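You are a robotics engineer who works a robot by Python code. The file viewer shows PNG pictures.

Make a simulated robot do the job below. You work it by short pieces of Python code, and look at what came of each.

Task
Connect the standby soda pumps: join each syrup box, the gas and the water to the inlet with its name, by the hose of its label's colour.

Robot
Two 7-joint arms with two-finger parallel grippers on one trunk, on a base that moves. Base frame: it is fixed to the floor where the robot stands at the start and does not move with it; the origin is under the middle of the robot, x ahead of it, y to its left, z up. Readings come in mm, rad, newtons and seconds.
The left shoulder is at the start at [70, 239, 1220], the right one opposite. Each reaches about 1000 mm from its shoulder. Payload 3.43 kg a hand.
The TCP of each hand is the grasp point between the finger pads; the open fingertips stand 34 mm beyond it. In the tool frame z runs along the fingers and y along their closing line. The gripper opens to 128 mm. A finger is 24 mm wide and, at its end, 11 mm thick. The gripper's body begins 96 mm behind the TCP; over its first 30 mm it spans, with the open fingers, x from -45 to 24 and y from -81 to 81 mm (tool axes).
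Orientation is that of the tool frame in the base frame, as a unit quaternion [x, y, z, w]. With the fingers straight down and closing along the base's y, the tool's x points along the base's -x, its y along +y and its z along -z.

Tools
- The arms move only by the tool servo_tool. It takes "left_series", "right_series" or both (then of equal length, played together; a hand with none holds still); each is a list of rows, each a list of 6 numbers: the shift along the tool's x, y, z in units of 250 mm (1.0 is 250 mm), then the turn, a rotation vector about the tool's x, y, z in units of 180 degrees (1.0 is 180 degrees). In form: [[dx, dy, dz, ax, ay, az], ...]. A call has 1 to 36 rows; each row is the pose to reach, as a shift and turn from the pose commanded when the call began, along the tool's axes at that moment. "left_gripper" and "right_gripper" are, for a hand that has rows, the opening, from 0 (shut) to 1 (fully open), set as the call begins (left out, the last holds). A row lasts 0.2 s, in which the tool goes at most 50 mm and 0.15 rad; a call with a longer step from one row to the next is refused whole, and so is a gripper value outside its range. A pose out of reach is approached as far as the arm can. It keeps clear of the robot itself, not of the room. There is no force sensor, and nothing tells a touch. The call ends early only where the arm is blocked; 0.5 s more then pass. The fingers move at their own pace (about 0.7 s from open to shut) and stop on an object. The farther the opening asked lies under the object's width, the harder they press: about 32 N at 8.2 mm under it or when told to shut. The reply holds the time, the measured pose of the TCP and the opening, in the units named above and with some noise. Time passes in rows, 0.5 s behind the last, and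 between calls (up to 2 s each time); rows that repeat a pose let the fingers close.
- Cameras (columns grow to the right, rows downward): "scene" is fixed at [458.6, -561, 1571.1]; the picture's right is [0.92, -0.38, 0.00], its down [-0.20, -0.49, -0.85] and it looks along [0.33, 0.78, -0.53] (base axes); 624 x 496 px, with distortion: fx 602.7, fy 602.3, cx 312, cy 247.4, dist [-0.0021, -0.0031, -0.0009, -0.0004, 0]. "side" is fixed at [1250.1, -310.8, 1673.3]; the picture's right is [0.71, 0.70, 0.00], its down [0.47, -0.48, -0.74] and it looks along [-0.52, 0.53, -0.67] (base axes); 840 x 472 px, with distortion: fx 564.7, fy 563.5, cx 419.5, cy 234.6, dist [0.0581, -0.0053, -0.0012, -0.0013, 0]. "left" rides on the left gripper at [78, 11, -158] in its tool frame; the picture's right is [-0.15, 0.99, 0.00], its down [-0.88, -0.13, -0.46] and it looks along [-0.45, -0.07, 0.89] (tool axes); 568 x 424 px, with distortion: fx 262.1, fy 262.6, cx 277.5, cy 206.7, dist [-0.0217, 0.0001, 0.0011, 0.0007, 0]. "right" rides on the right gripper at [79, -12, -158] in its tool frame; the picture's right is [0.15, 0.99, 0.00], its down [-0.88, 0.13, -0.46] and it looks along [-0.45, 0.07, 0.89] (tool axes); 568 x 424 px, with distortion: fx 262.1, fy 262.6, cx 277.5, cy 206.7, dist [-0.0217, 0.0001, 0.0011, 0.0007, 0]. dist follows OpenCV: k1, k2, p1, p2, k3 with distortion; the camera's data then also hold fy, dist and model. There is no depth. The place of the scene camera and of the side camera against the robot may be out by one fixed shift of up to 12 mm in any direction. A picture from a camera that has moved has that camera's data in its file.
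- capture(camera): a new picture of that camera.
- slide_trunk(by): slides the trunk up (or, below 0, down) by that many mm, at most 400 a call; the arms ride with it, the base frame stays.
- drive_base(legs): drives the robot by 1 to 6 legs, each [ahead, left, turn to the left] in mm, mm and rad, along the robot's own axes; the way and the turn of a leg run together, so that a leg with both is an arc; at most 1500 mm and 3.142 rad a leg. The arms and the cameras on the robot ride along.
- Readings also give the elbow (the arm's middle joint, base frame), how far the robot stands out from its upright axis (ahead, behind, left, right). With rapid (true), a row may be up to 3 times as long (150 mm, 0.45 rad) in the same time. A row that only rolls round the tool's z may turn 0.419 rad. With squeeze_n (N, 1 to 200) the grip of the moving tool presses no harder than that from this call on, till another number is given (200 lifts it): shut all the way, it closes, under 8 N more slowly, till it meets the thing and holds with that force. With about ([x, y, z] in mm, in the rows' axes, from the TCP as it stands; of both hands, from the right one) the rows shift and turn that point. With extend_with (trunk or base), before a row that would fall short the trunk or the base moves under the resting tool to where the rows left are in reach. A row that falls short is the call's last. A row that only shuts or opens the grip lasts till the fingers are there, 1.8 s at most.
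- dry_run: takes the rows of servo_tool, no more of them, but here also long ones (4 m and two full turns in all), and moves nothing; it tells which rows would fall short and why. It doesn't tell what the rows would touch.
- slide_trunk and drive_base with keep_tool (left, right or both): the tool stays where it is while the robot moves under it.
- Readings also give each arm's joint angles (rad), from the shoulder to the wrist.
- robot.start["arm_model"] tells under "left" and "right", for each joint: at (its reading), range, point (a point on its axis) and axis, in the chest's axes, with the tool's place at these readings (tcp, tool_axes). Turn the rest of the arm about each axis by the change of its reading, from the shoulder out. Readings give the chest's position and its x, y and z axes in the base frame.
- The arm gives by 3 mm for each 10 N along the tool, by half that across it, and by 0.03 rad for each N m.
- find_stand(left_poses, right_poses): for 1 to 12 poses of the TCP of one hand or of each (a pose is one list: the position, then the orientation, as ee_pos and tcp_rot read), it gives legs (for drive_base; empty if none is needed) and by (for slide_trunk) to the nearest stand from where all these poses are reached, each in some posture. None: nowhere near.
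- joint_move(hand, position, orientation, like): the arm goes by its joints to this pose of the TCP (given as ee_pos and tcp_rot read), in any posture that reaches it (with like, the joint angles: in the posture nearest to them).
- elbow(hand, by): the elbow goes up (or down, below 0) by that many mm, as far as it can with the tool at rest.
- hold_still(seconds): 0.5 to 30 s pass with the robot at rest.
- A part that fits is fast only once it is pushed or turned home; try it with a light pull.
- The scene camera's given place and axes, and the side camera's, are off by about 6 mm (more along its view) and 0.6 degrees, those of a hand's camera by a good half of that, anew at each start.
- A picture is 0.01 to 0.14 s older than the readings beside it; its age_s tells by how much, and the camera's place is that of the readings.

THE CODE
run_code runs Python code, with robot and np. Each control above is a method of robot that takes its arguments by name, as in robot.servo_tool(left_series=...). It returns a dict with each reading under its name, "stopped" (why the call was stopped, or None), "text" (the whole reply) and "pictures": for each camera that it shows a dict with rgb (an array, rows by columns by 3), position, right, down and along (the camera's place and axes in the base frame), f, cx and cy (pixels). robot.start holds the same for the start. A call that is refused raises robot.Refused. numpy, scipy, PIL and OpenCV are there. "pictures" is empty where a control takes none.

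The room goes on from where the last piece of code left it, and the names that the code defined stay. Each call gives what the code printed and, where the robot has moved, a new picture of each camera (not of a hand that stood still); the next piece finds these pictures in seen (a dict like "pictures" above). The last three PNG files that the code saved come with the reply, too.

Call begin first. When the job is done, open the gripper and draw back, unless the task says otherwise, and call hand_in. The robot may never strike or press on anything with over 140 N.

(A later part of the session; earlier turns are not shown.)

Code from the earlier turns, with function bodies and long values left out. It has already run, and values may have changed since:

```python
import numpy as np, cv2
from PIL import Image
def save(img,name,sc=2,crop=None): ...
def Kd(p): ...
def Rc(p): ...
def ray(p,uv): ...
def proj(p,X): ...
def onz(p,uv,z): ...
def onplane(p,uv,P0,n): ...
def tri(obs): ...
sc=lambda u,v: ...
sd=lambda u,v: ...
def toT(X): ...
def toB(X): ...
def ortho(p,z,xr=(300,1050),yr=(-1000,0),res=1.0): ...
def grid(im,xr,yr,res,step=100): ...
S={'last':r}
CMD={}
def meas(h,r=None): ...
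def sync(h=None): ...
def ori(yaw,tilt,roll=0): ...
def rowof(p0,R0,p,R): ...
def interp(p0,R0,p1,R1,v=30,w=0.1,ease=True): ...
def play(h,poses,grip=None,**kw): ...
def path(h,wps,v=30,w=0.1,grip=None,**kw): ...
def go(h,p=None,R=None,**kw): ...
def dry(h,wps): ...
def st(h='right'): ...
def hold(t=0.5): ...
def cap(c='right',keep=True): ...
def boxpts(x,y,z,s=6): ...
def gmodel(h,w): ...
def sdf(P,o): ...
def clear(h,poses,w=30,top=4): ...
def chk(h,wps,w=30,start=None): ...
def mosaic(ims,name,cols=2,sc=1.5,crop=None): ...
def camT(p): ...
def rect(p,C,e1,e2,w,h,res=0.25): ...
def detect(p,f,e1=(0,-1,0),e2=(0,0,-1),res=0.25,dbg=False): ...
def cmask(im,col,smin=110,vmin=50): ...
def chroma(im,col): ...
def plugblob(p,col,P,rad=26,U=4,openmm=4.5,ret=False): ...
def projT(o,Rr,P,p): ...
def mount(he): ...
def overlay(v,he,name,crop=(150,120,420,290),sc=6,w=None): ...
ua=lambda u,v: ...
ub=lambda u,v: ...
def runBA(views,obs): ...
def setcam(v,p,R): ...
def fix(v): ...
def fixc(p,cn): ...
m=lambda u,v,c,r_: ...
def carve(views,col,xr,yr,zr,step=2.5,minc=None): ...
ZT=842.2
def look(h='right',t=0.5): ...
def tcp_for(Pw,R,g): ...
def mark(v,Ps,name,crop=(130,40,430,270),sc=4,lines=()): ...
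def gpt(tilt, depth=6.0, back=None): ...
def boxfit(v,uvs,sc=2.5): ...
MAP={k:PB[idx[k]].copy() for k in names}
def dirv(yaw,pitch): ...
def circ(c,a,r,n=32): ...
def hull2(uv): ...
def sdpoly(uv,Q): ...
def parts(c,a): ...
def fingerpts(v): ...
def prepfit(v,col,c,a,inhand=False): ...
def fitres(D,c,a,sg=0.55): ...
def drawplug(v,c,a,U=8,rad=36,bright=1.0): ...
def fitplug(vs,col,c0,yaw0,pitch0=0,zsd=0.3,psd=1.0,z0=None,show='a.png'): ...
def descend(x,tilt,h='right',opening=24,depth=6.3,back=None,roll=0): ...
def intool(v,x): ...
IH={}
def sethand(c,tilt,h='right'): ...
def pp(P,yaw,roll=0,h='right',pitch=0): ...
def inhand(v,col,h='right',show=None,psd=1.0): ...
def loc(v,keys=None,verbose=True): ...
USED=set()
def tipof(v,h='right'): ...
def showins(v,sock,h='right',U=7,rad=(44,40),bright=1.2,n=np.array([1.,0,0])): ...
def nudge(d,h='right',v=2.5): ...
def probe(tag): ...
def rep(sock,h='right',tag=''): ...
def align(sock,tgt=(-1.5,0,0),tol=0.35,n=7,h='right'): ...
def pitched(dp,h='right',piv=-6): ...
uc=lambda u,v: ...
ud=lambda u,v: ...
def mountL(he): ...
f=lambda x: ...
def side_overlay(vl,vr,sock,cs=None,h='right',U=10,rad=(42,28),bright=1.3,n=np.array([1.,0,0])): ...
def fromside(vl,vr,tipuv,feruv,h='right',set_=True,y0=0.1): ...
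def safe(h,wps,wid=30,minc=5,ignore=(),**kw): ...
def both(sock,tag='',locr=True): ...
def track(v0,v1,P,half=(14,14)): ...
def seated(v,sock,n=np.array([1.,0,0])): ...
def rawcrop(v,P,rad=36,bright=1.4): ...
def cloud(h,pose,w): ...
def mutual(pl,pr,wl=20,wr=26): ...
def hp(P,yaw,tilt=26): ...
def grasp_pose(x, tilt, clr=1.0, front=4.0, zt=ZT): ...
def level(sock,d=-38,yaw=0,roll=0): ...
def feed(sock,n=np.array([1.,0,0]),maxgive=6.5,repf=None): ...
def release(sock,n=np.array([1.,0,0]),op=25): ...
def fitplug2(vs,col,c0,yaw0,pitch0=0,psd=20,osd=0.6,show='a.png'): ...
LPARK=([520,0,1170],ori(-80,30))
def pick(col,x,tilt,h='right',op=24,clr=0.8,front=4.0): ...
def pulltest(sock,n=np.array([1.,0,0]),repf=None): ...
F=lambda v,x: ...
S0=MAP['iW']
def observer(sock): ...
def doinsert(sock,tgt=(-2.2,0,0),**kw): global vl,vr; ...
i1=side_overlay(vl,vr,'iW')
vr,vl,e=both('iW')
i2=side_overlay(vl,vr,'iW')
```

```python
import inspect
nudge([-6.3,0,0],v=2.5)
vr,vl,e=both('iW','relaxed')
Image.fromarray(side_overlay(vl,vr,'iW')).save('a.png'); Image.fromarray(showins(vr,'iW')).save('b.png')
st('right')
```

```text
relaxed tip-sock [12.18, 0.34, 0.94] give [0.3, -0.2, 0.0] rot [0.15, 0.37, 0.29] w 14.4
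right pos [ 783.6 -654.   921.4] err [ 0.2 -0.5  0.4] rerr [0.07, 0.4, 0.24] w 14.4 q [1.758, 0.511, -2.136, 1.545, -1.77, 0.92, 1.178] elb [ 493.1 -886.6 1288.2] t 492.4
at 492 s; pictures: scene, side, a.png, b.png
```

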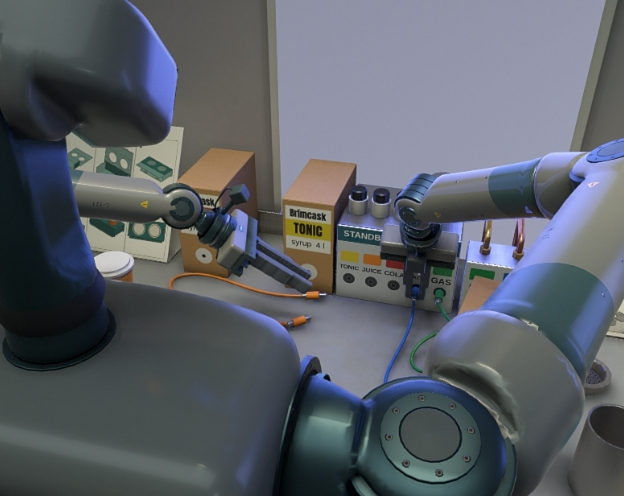

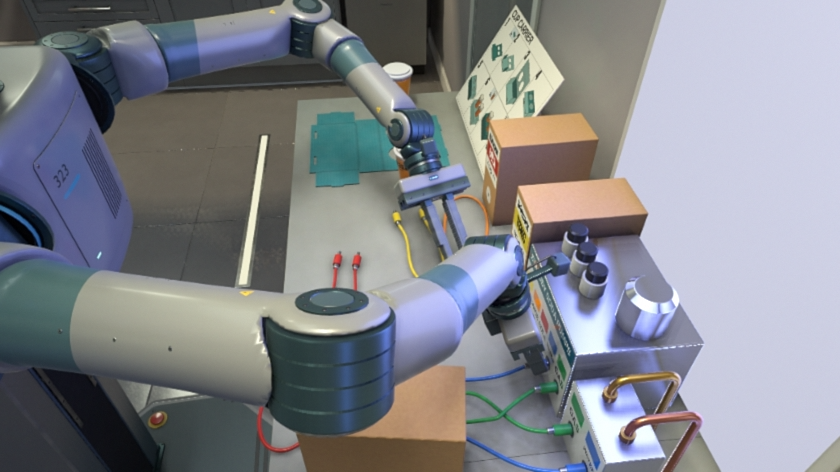

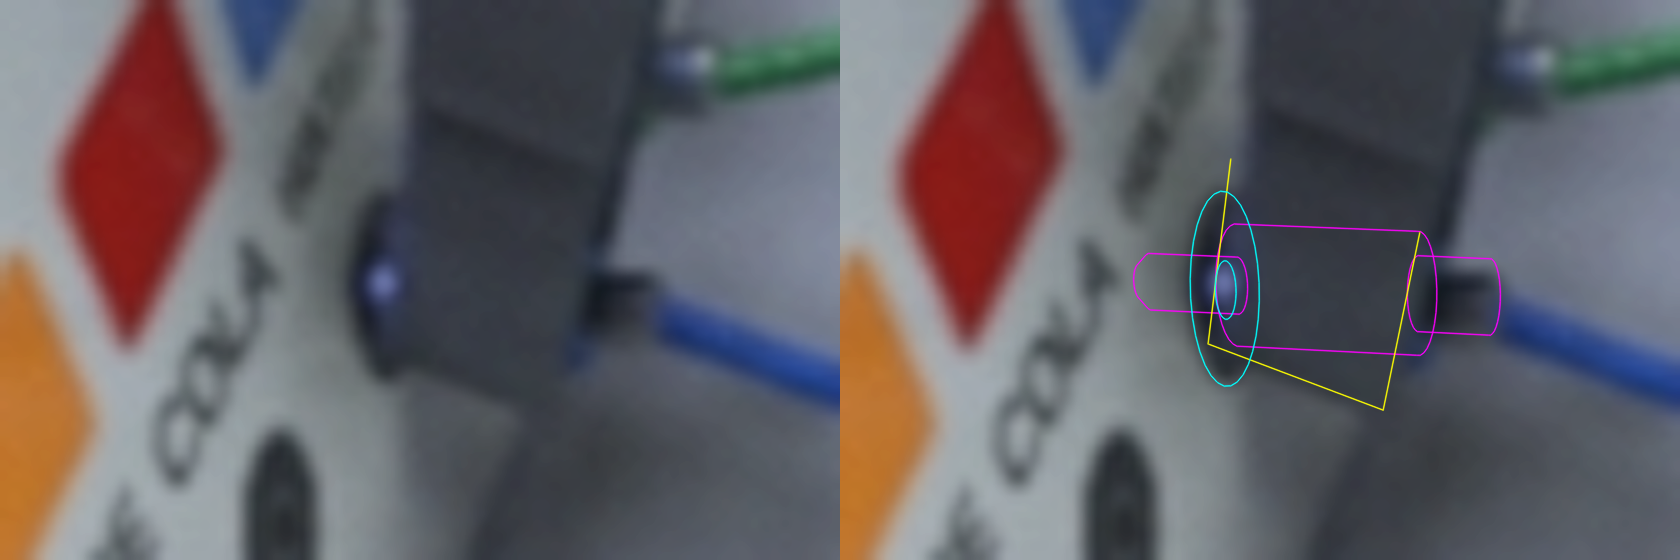

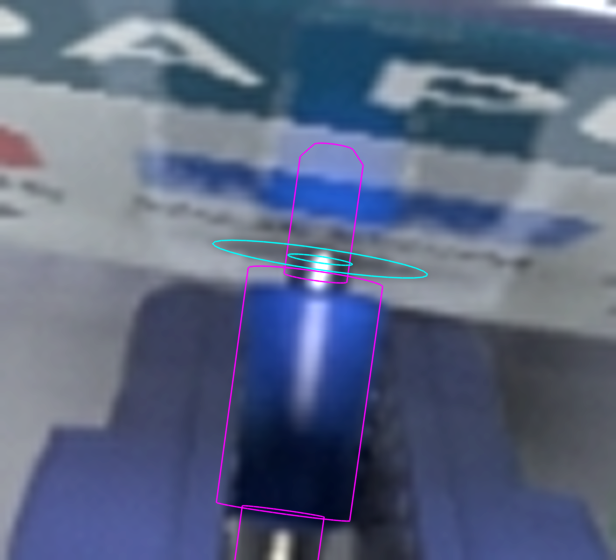

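```python
play('right',[CMD['right']]*3,grip=21/128)
vr,vl,e=both('iW','open')
P=MAP['iW']-np.array([17.,0,0])
Image.fromarray(side_overlay(vl,vr,'iW')).save('a.png'); mosaic([rawcrop(vr,P),drawplug(vr,P,np.array([1.,0,0]),bright=1.3)],'b.png',2,1)
```

```text
open tip-sock [12.2, -0.12, 3.44] give [0.0, -0.6, 2.2] rot [-0.1, -0.15, 0.28] w 21.4
at 494 s; pictures: scene, right, side, a.png, b.png
```

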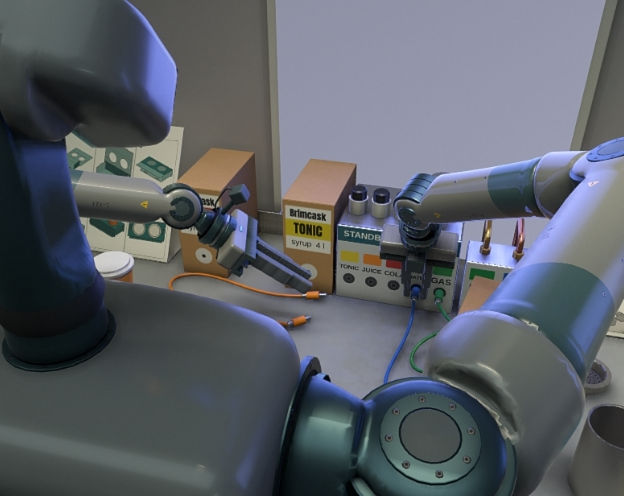

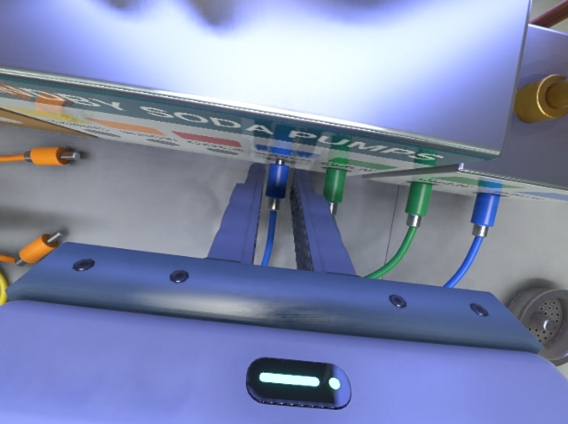

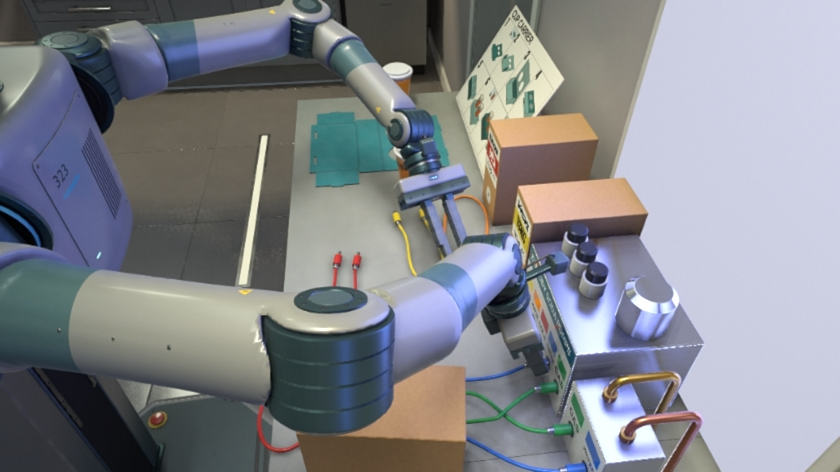

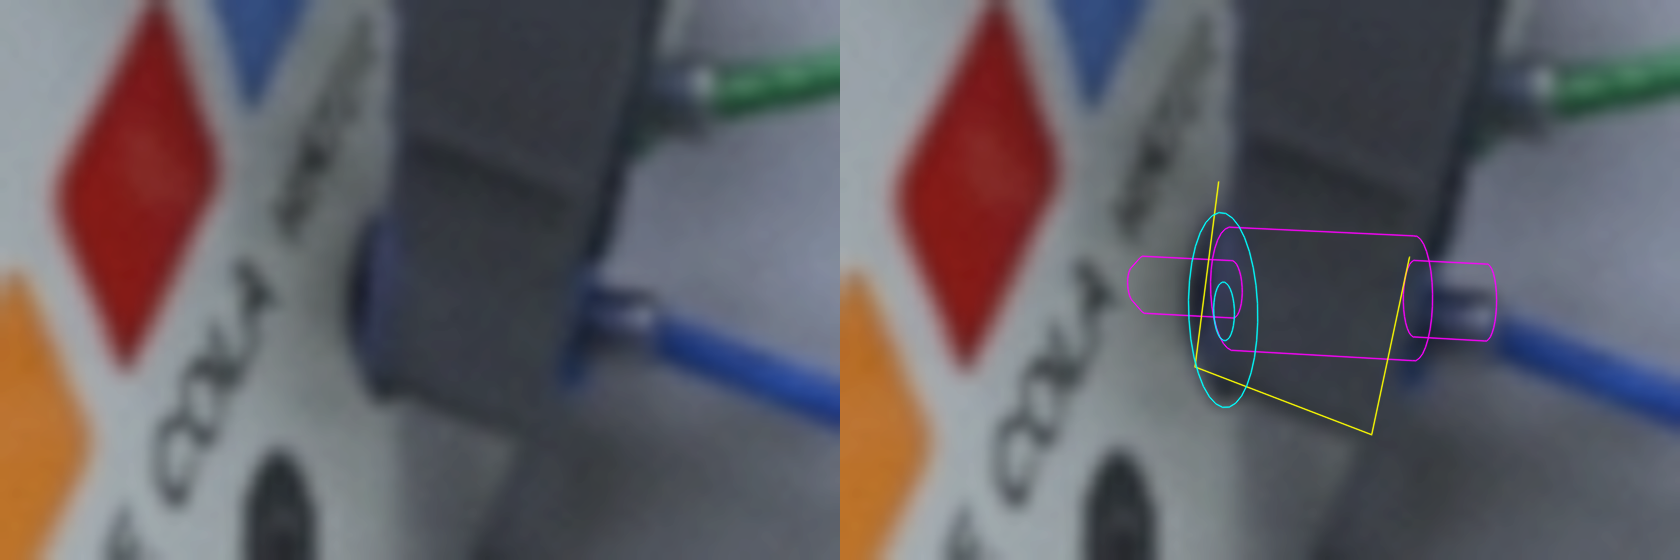

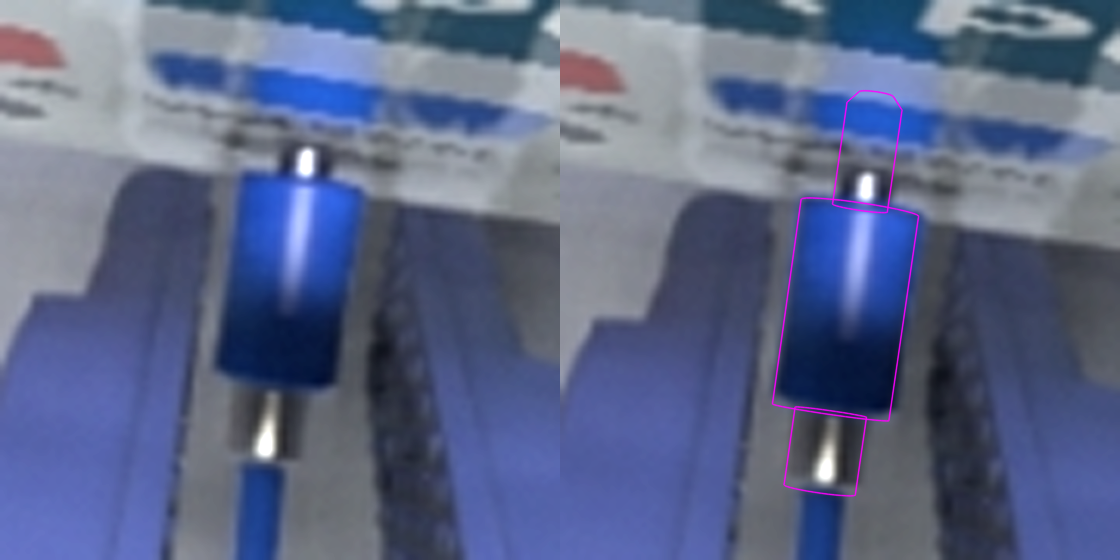

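```python
sethand([4.8,0.1,29.0],22.0)
P=MAP['iW']-np.array([17.,0,0])
B=np.array([0.1,-0.4,1.0])
p,R=pp(P-B,0); print(p-CMD['right'][0]); print(chk('right',[(p,R)],21))
go('right',p,R,v=3)
v,e=rep('iW',tag='pre')
d=np.array([10.3,0,0.3])-e
if np.abs(d[1:]).max()>0.4: nudge(d*[0.7,0.8,0.8],v=3); v,e=rep('iW',tag='pre2')
gv0=v['tool'][0]-CMD['right'][0]
play('right',[CMD['right']]*4,grip=0)
vr,vl,e=both('iW','closed')
Image.fromarray(side_overlay(vl,vr,'iW')).save('a.png'); Image.fromarray(showins(vr,'iW')).save('b.png')
```

```text
[-3.3  0.3 -9.8]
[('finger-pump', 8.5), ('finger-table', 33.0), ('cam-pumptop', 36.4), ('body-juice', 37.8)]
pre tip-sock [10.31, 0.7, 0.97] give [0.0, 0.2, 1.8] rot [-0.14, -0.16, 0.29] w 21.4
pre2 tip-sock [9.71, -0.24, -0.15] give [-0.6, -0.2, 1.3] rot [-0.13, -0.16, 0.26] w 21.4
closed tip-sock [9.66, -0.08, 0.12] give [-0.5, -0.0, 1.6] rot [-0.14, -0.03, 0.23] w 14.4
at 499 s; pictures: scene, right, side, a.png, b.png
```

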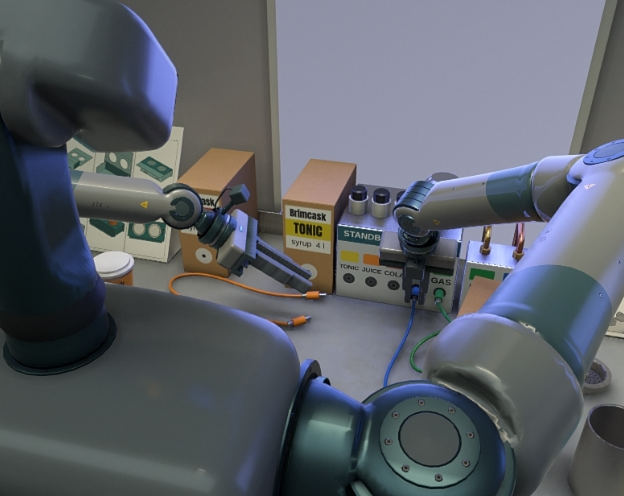

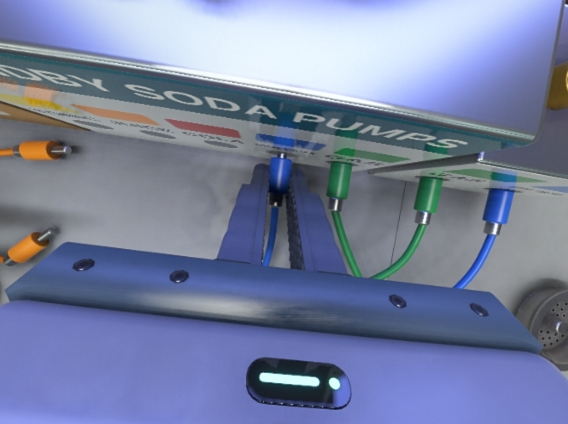

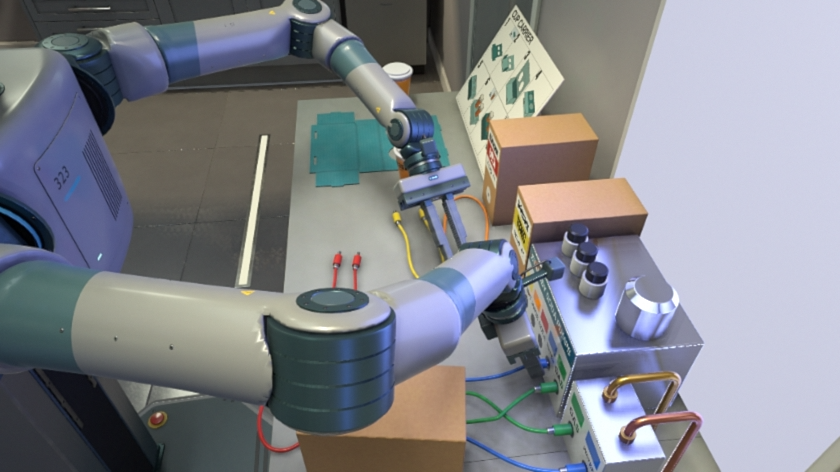

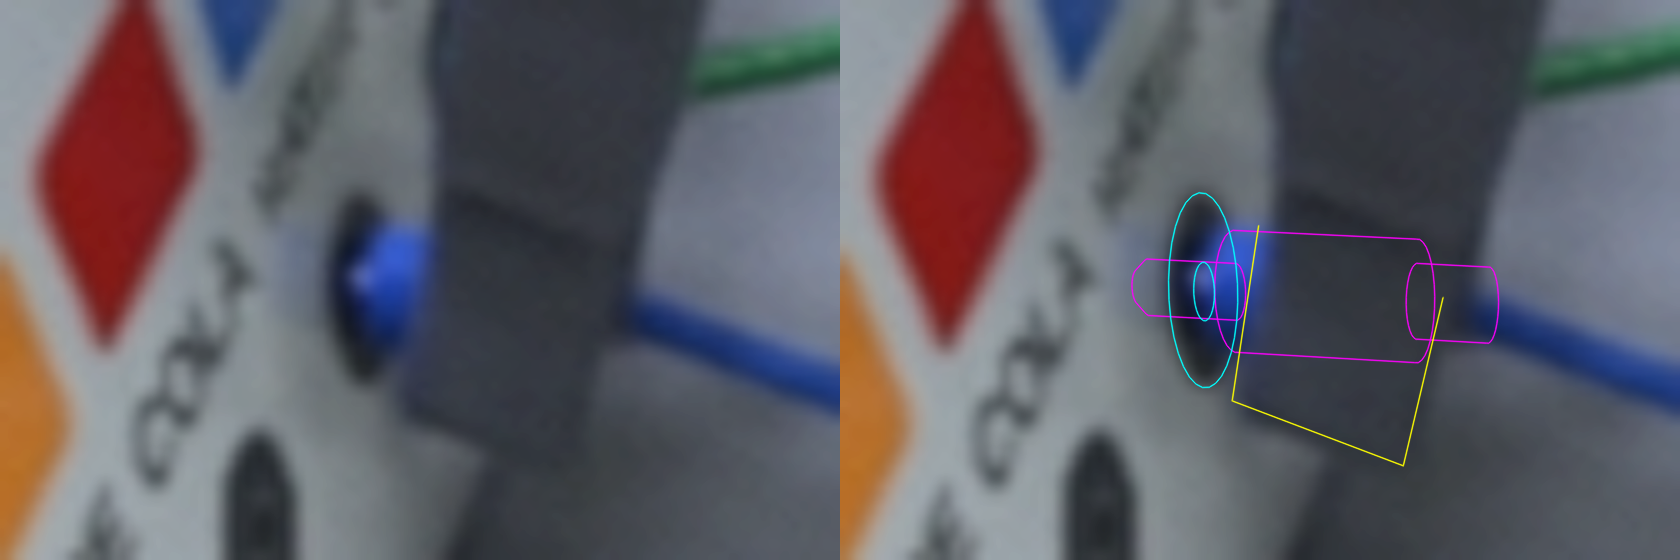

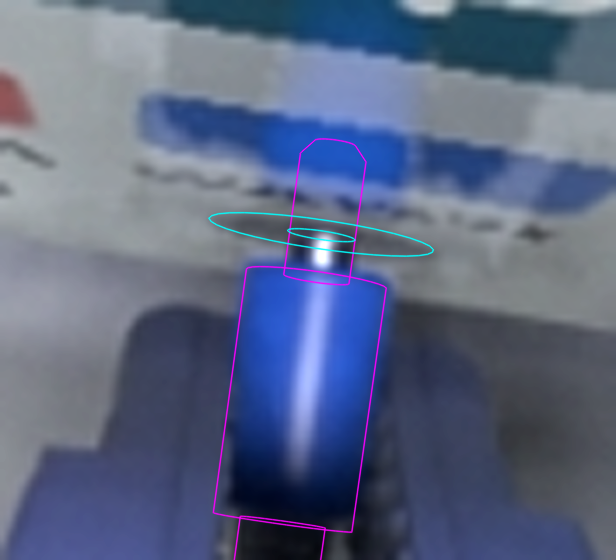

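```python
sethand(IH['right']['c']+IH['right']['a']*0.6,22.0)
def pushhome(sock,n=np.array([1.,0,0]),steps=(4,3,2,1.5,1.5),maxgive=6.0,repf=None,b=None):
    repf=repf or rep
    v,e=repf(sock,tag='start')
    if b is None: b=(v['tool'][0]-CMD['right'][0])@n
    give=lambda v:b-(v['tool'][0]-CMD['right'][0])@n
    USED.add(sock); last=e@n
    for d in steps:
        nudge(n*d,v=2); v,e=repf(sock,tag='push'); print('   give',round(give(v),1))
        if give(v)>maxgive or (e@n-last<0.5 and give(v)>4.5 and e@n>13.3): break
        last=e@n
    S['home']=(v,e,give(v),b); return v
v=pushhome('iW',b=-0.2)
vl=loc(fix(cap('left')),verbose=False)
Image.fromarray(side_overlay(vl,v,'iW')).save('a.png'); Image.fromarray(showins(v,'iW')).save('b.png')
```

```text
start tip-sock [10.26, -0.05, 0.15] give [-0.5, -0.0, 1.7] rot [-0.14, -0.02, 0.24] w 14.4
push tip-sock [10.86, 0.32, -0.91] give [-3.8, 0.4, 0.9] rot [0.12, 0.37, 0.09] w 14.4
   give 3.6
push tip-sock [13.64, 0.52, -0.76] give [-4.0, 0.7, 1.1] rot [-0.05, 0.37, 0.03] w 14.4
   give 3.8
push tip-sock [11.7, -0.16, -0.44] give [-7.8, 0.0, 1.6] rot [-0.09, 0.64, 0.01] w 14.4
   give 7.6
at 503 s; pictures: scene, side, a.png, b.png
```

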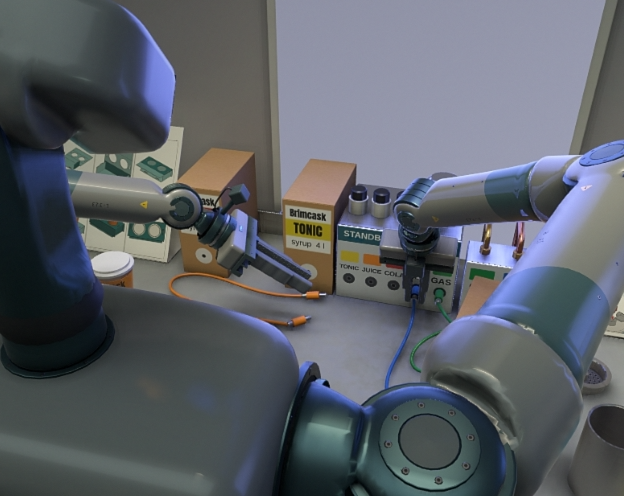

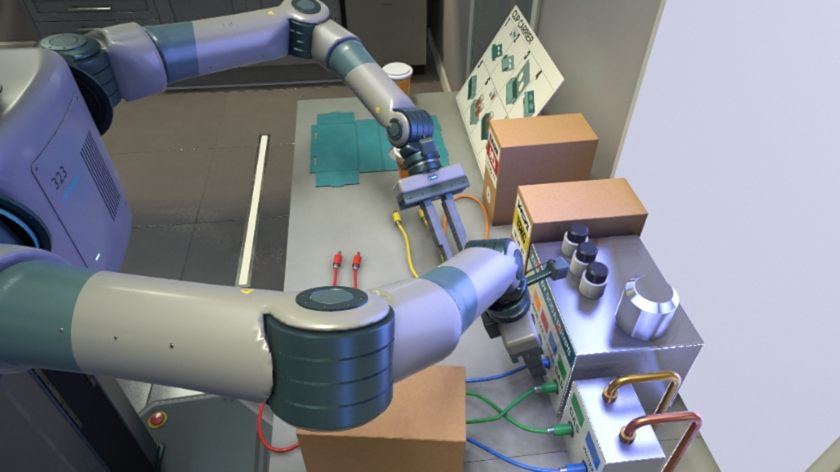

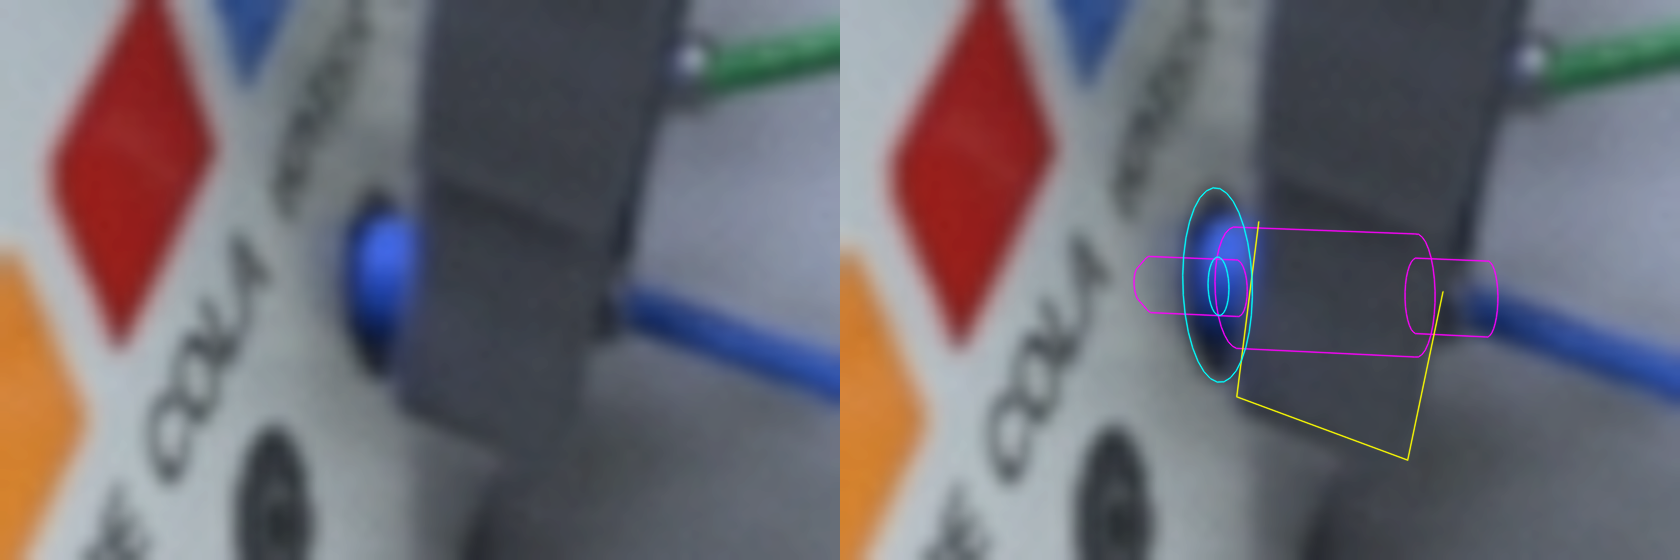

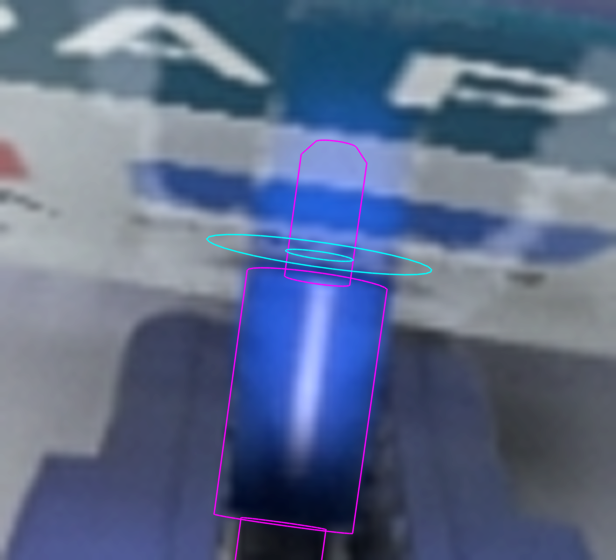

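```python
v,e,gv,b=S['home']; S['home']=(v,e,5.6,b)
pulltest('iW')
vr,vl=release('iW')
```

```text
relax tip-sock [12.6, -0.05, -0.84] give [-1.3, -0.0, 0.8] rot [0.02, 0.16, 0.16] w 14.4
pull tip-sock [11.65, 1.06, -1.44] give [-0.7, 1.1, -0.1] rot [-0.01, -0.27, 0.23] w 14.4
pull give -0.5 plug moved (left cam): relax ([0.38, 0.0, 2.04], 1.0) pull ([-0.11, 0.0, 1.51], 0.99)
reseat tip-sock [13.81, 0.35, -1.15] give [-4.2, 0.4, 0.6] rot [-0.15, 0.33, 0.2] w 14.4
at 514 s; pictures: scene, right, side, a.png
```

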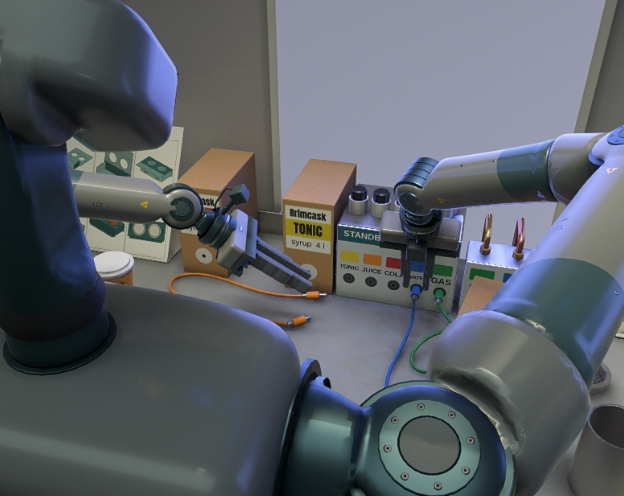

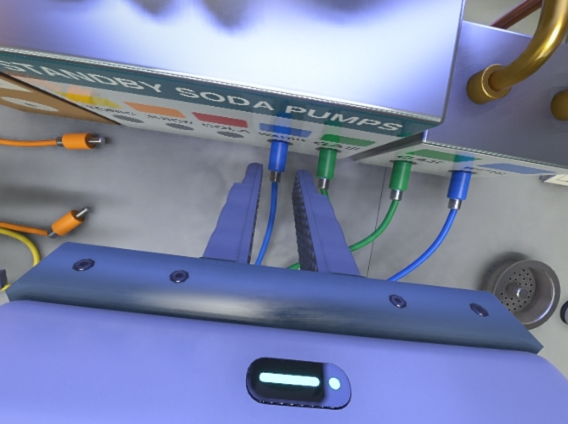

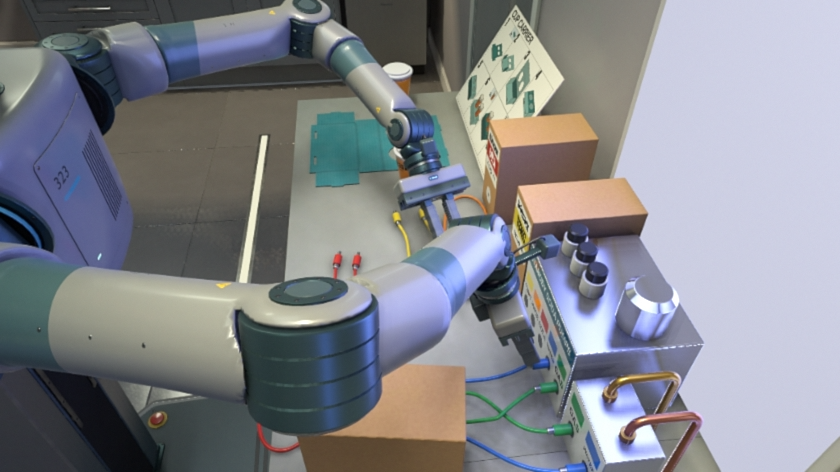

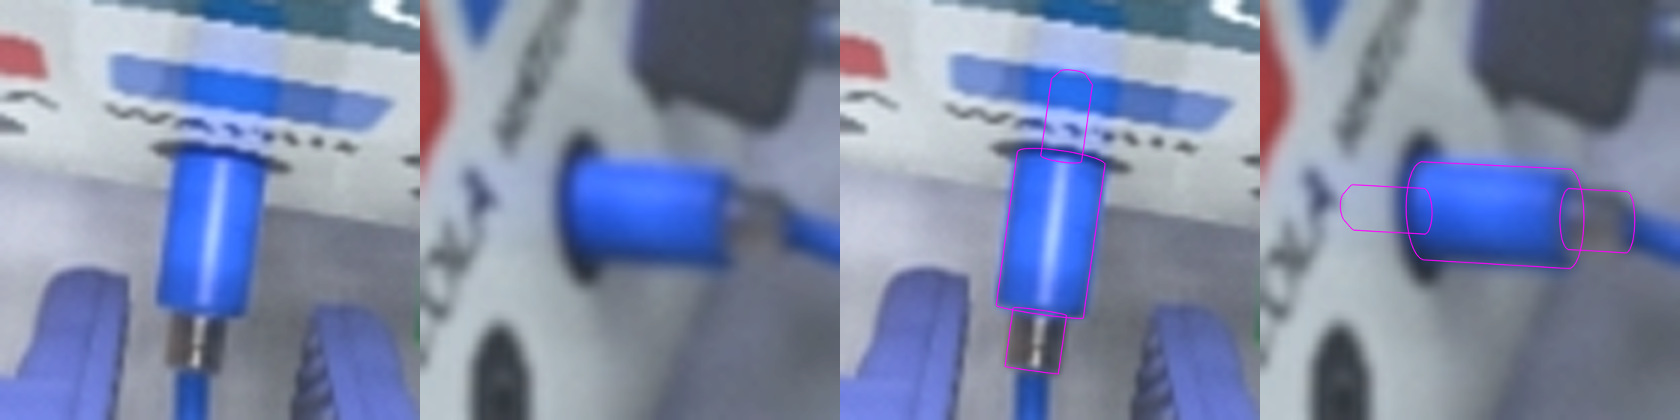

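```python
safe('left',[([620,-254,1080],ori(-72,38)),LPARK],22)
safe('right',[([730,-640,1080],ori(0,15)),([640,-600,1150],ori(0,5))],25)
A1=loc(look('right')); st('right')
def top(v,xr=(350,850),yr=(-980,-80),res=0.6,z=845):
    im=rect(v,[(xr[0]+xr[1])/2,(yr[0]+yr[1])/2,z],(0,-1,0),(-1,0,0),yr[1]-yr[0],xr[1]-xr[0],res); return grid(im,xr,yr,res,50)
save(A1['rgb'],'a.png',2.5)
Image.fromarray(top(A1)).save('b.png')
```

```text
[('body-tonic', 78.7), ('body-cola', 91.8), ('finger-tonic', 96.4), ('finger-table', 99.3)]
[('finger-pump', 29.4), ('body-juice', 37.3), ('finger-supply', 70.4), ('cam-tank', 79.2)]
 loc ['iT', 'iJ', 'iC'] [1.27, -0.33, 0.11] [-0.02, -0.04, -0.01] rms 0.07
right pos [ 638.2 -599.9 1150.9] err [-1.8  0.1  0.9] rerr [-0.09, -0.18, 0.04] w 24.6 q [2.14, 0.52, -1.972, 1.749, -1.189, 1.368, 1.134] elb [ 440.2 -890.2 1429.9] t 525.1
at 525 s; pictures: scene, right, left, side, a.png, b.png
```

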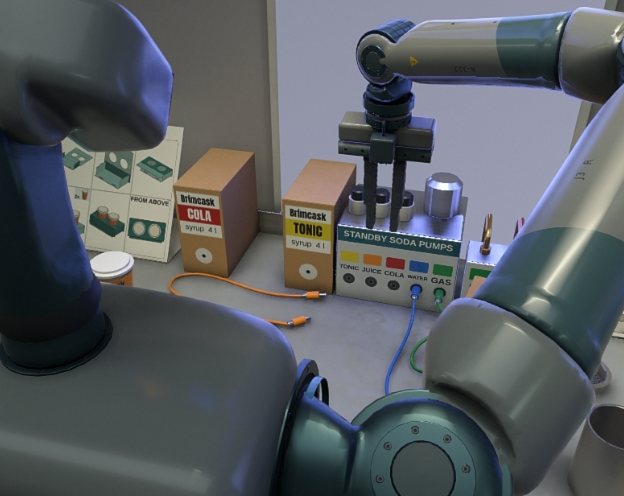

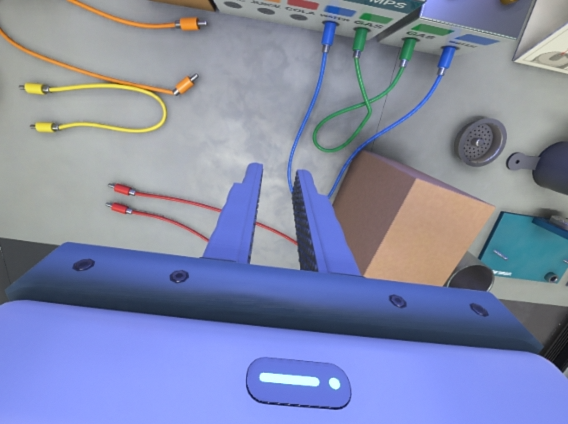

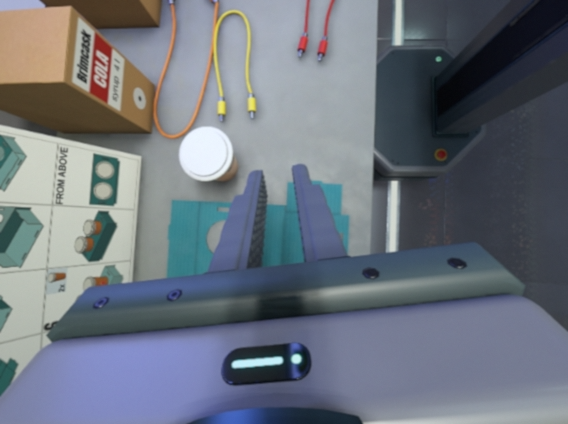

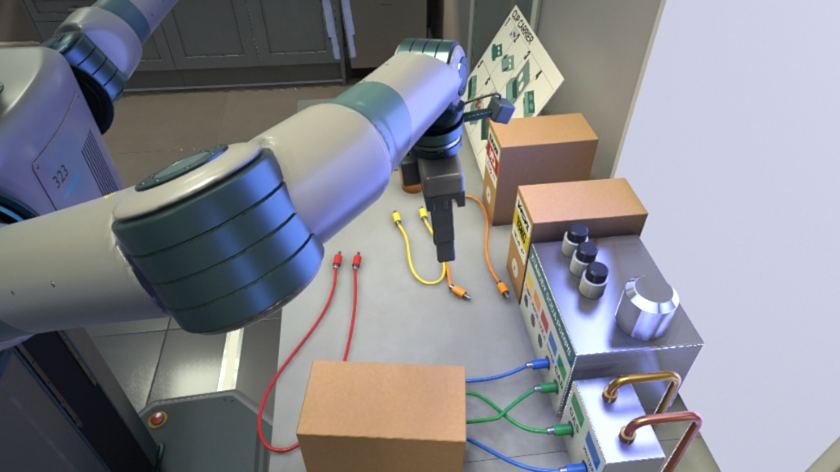

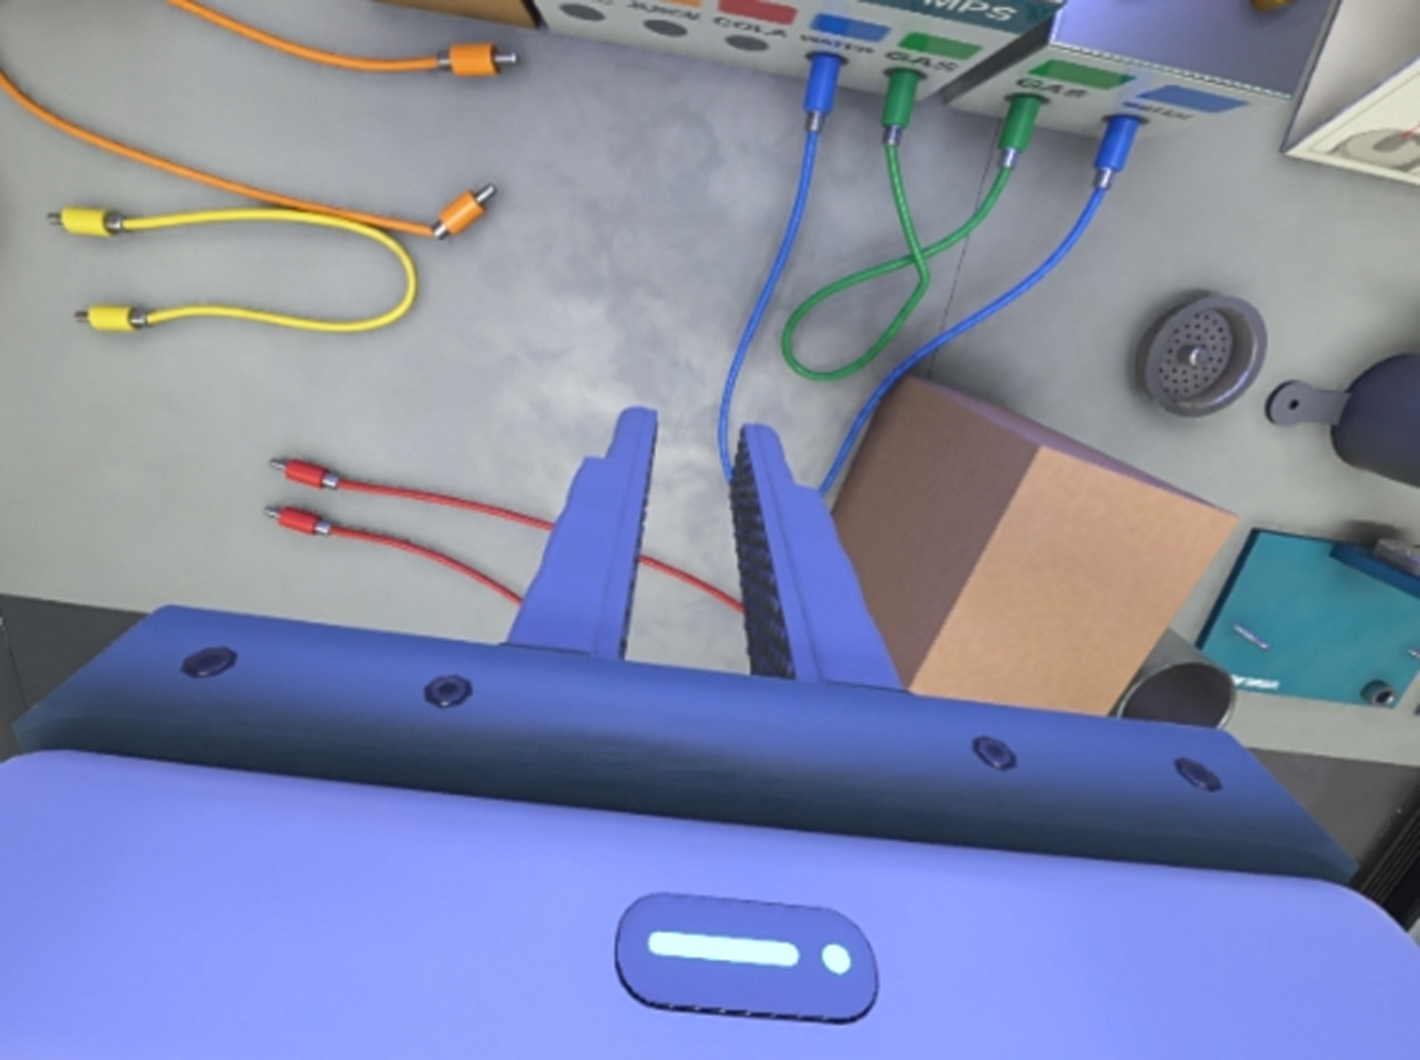

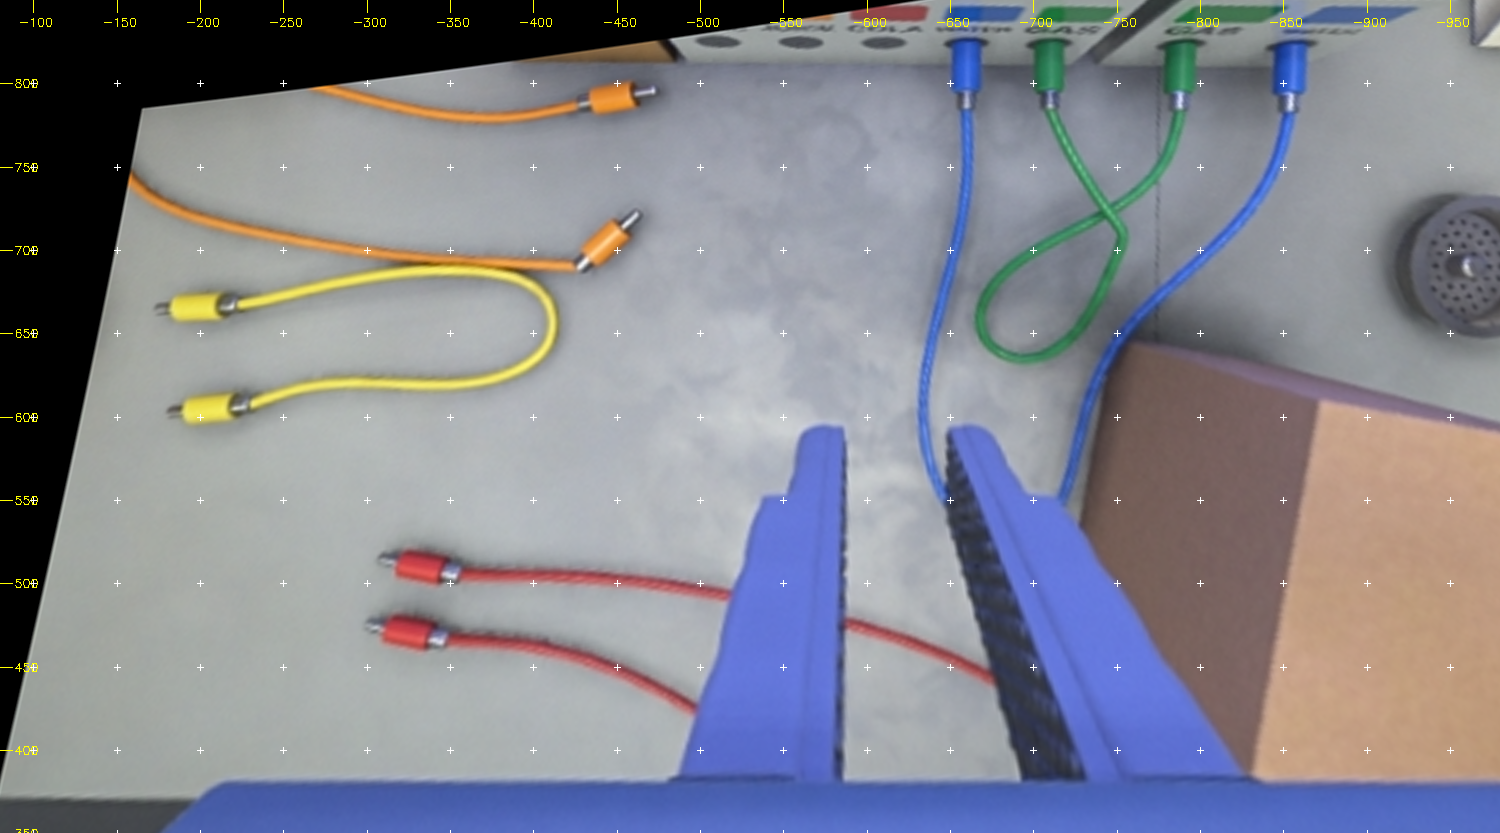

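```python
def survey(col,c0,yaw,tilt=22,lat=55,hi=50,via=(),op=24,sides=(1,-1)):
    x=np.r_[c0[0],c0[1],ZT+7.5,yaw,0.]; pg,R,g,dep=grasp_pose(x,tilt,0.8,4); L=np.cross([0,0,1.],dirv(yaw,0)); vs=[]
    wps=list(via)
    for s_ in sides:
        safe('right',wps+[(pg+[0,0,hi]+L*lat*s_,R)],op,grip=op/128,v=22,w=0.1); wps=[]; vs.append(look('right'))
    safe('right',[(pg+[0,0,35],R)],op,v=15); vs.append(look('right'))
    S['vs']=vs
    return fitplug2(vs,col,x[:3],yaw)
xr2=survey('r' if "'r'" in inspect.getsource(prepfit) else 'red',(510,-334),77,via=[([560,-450,1100],ori(40,15))]) if False else None
```

```text
at 525 s; pictures: none, as the robot has not moved
```

```python
xr2=survey('red',(510,-334),77,via=[([560,-450,1100],ori(40,15))])
st('right')
```

```text
[('finger-table', 50.8), ('finger-juice', 148.1), ('body-table', 159.0), ('finger-pump', 194.1)]
[('finger-table', 50.8), ('body-table', 159.0), ('body-tonic', 177.4), ('body-pump', 194.3)]
[('finger-table', 35.8), ('body-table', 144.0), ('body-tonic', 190.8), ('body-pump', 208.1)]
plug [ 509.5 -335.8  850.6   78.1    0.6] sd [0.5 0.5 1.5 0.5 2.3] rms 0.124
right pos [ 505.9 -347.9  914.8] err [-0.7  0.6  0.8] rerr [-0.22, -0.07, -0.13] w 24.6 q [1.728, 0.157, -2.018, 1.99, -1.852, 0.798, 0.639] elb [ 526.  -737.2 1280.6] t 536.3
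at 536 s; pictures: scene, right, side, a.png
```

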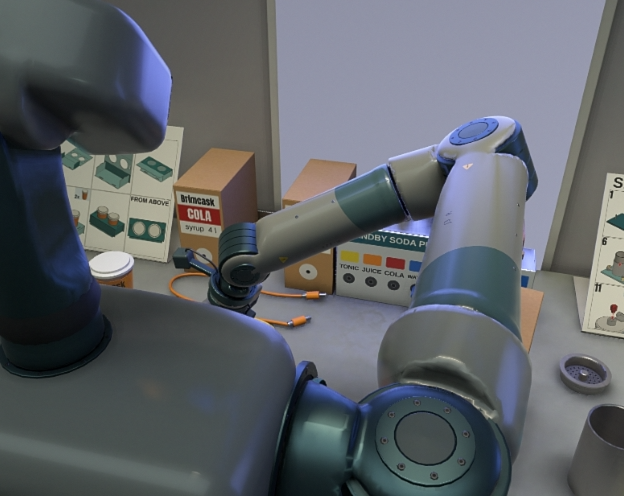

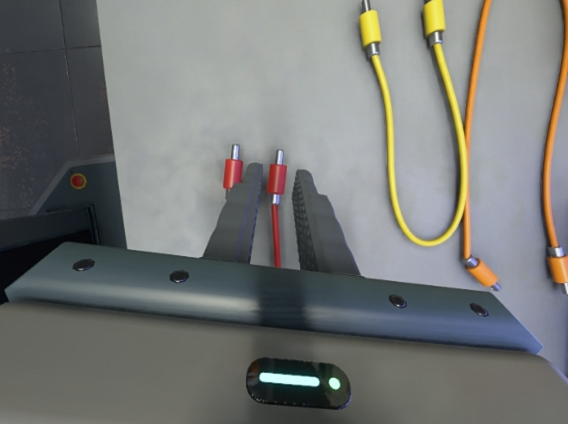

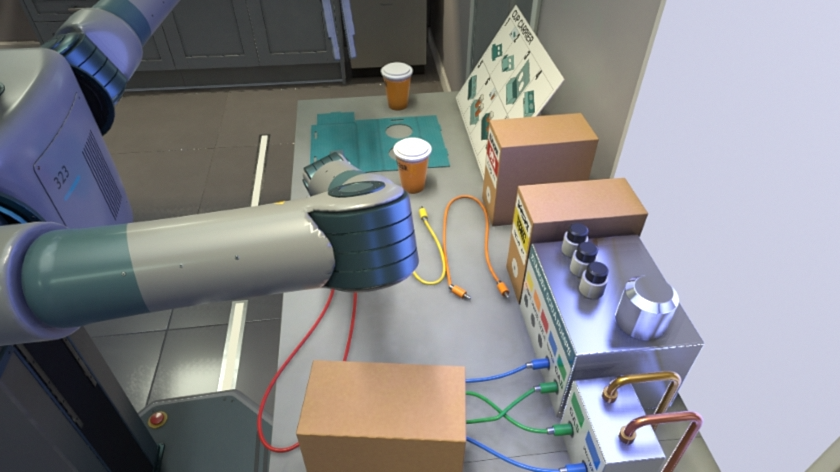

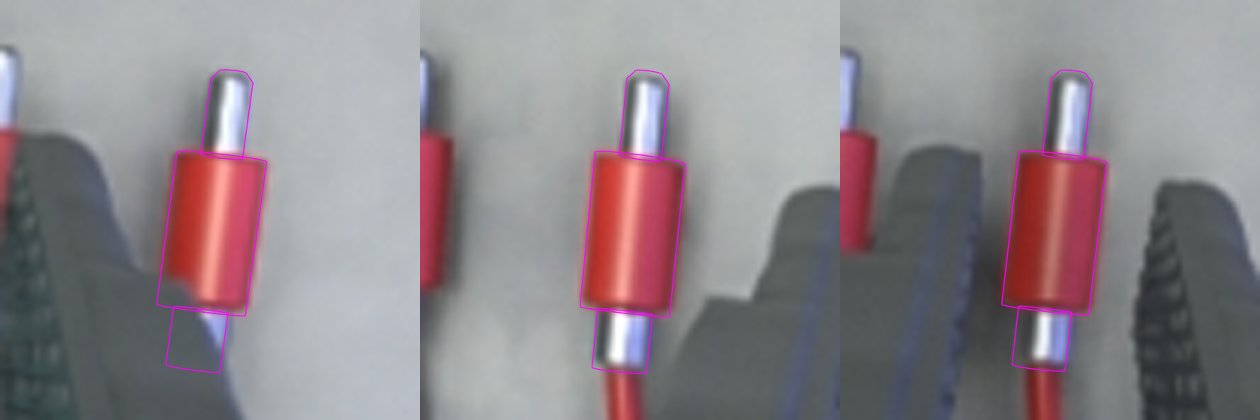

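```python
x=xr2.copy(); x[2]=ZT+7.3; x[4]=0
x2=pick('red',x,22,clr=-0.5)
st('right'); print(IH)
```

```text
[('finger-table', 12.4), ('body-table', 120.6), ('wrist-table', 193.0), ('cam-table', 204.6)]
plug [ 509.1 -335.8  849.5   77.8   -0. ] rms 0.125
plug [ 510.1 -335.6  849.5   78.2   -0. ] rms 0.129
 before close [ 3.2  0.5 31.9] want [ 3.2  0.  31.7]
plug [ 510.1 -336.1  849.5   78.3   -0.1] rms 0.164
 closed [ 3.1  0.1 31.9] w 14.5
right pos [ 507.1 -350.3  878.2] err [ 0.  -1.5  0.9] rerr [-0.34, 0.17, 0.17] w 14.5 q [1.669, 0.147, -2.054, 1.953, -1.906, 0.773, 0.623] elb [ 528.8 -734.  1255.5] t 542.6
{'right': {'c': array([ 3.1,  0.1, 31.9]), 'a': array([0.9, 0. , 0.4]), 'tilt': 22}}
at 543 s; pictures: scene, right, side, a.png
```

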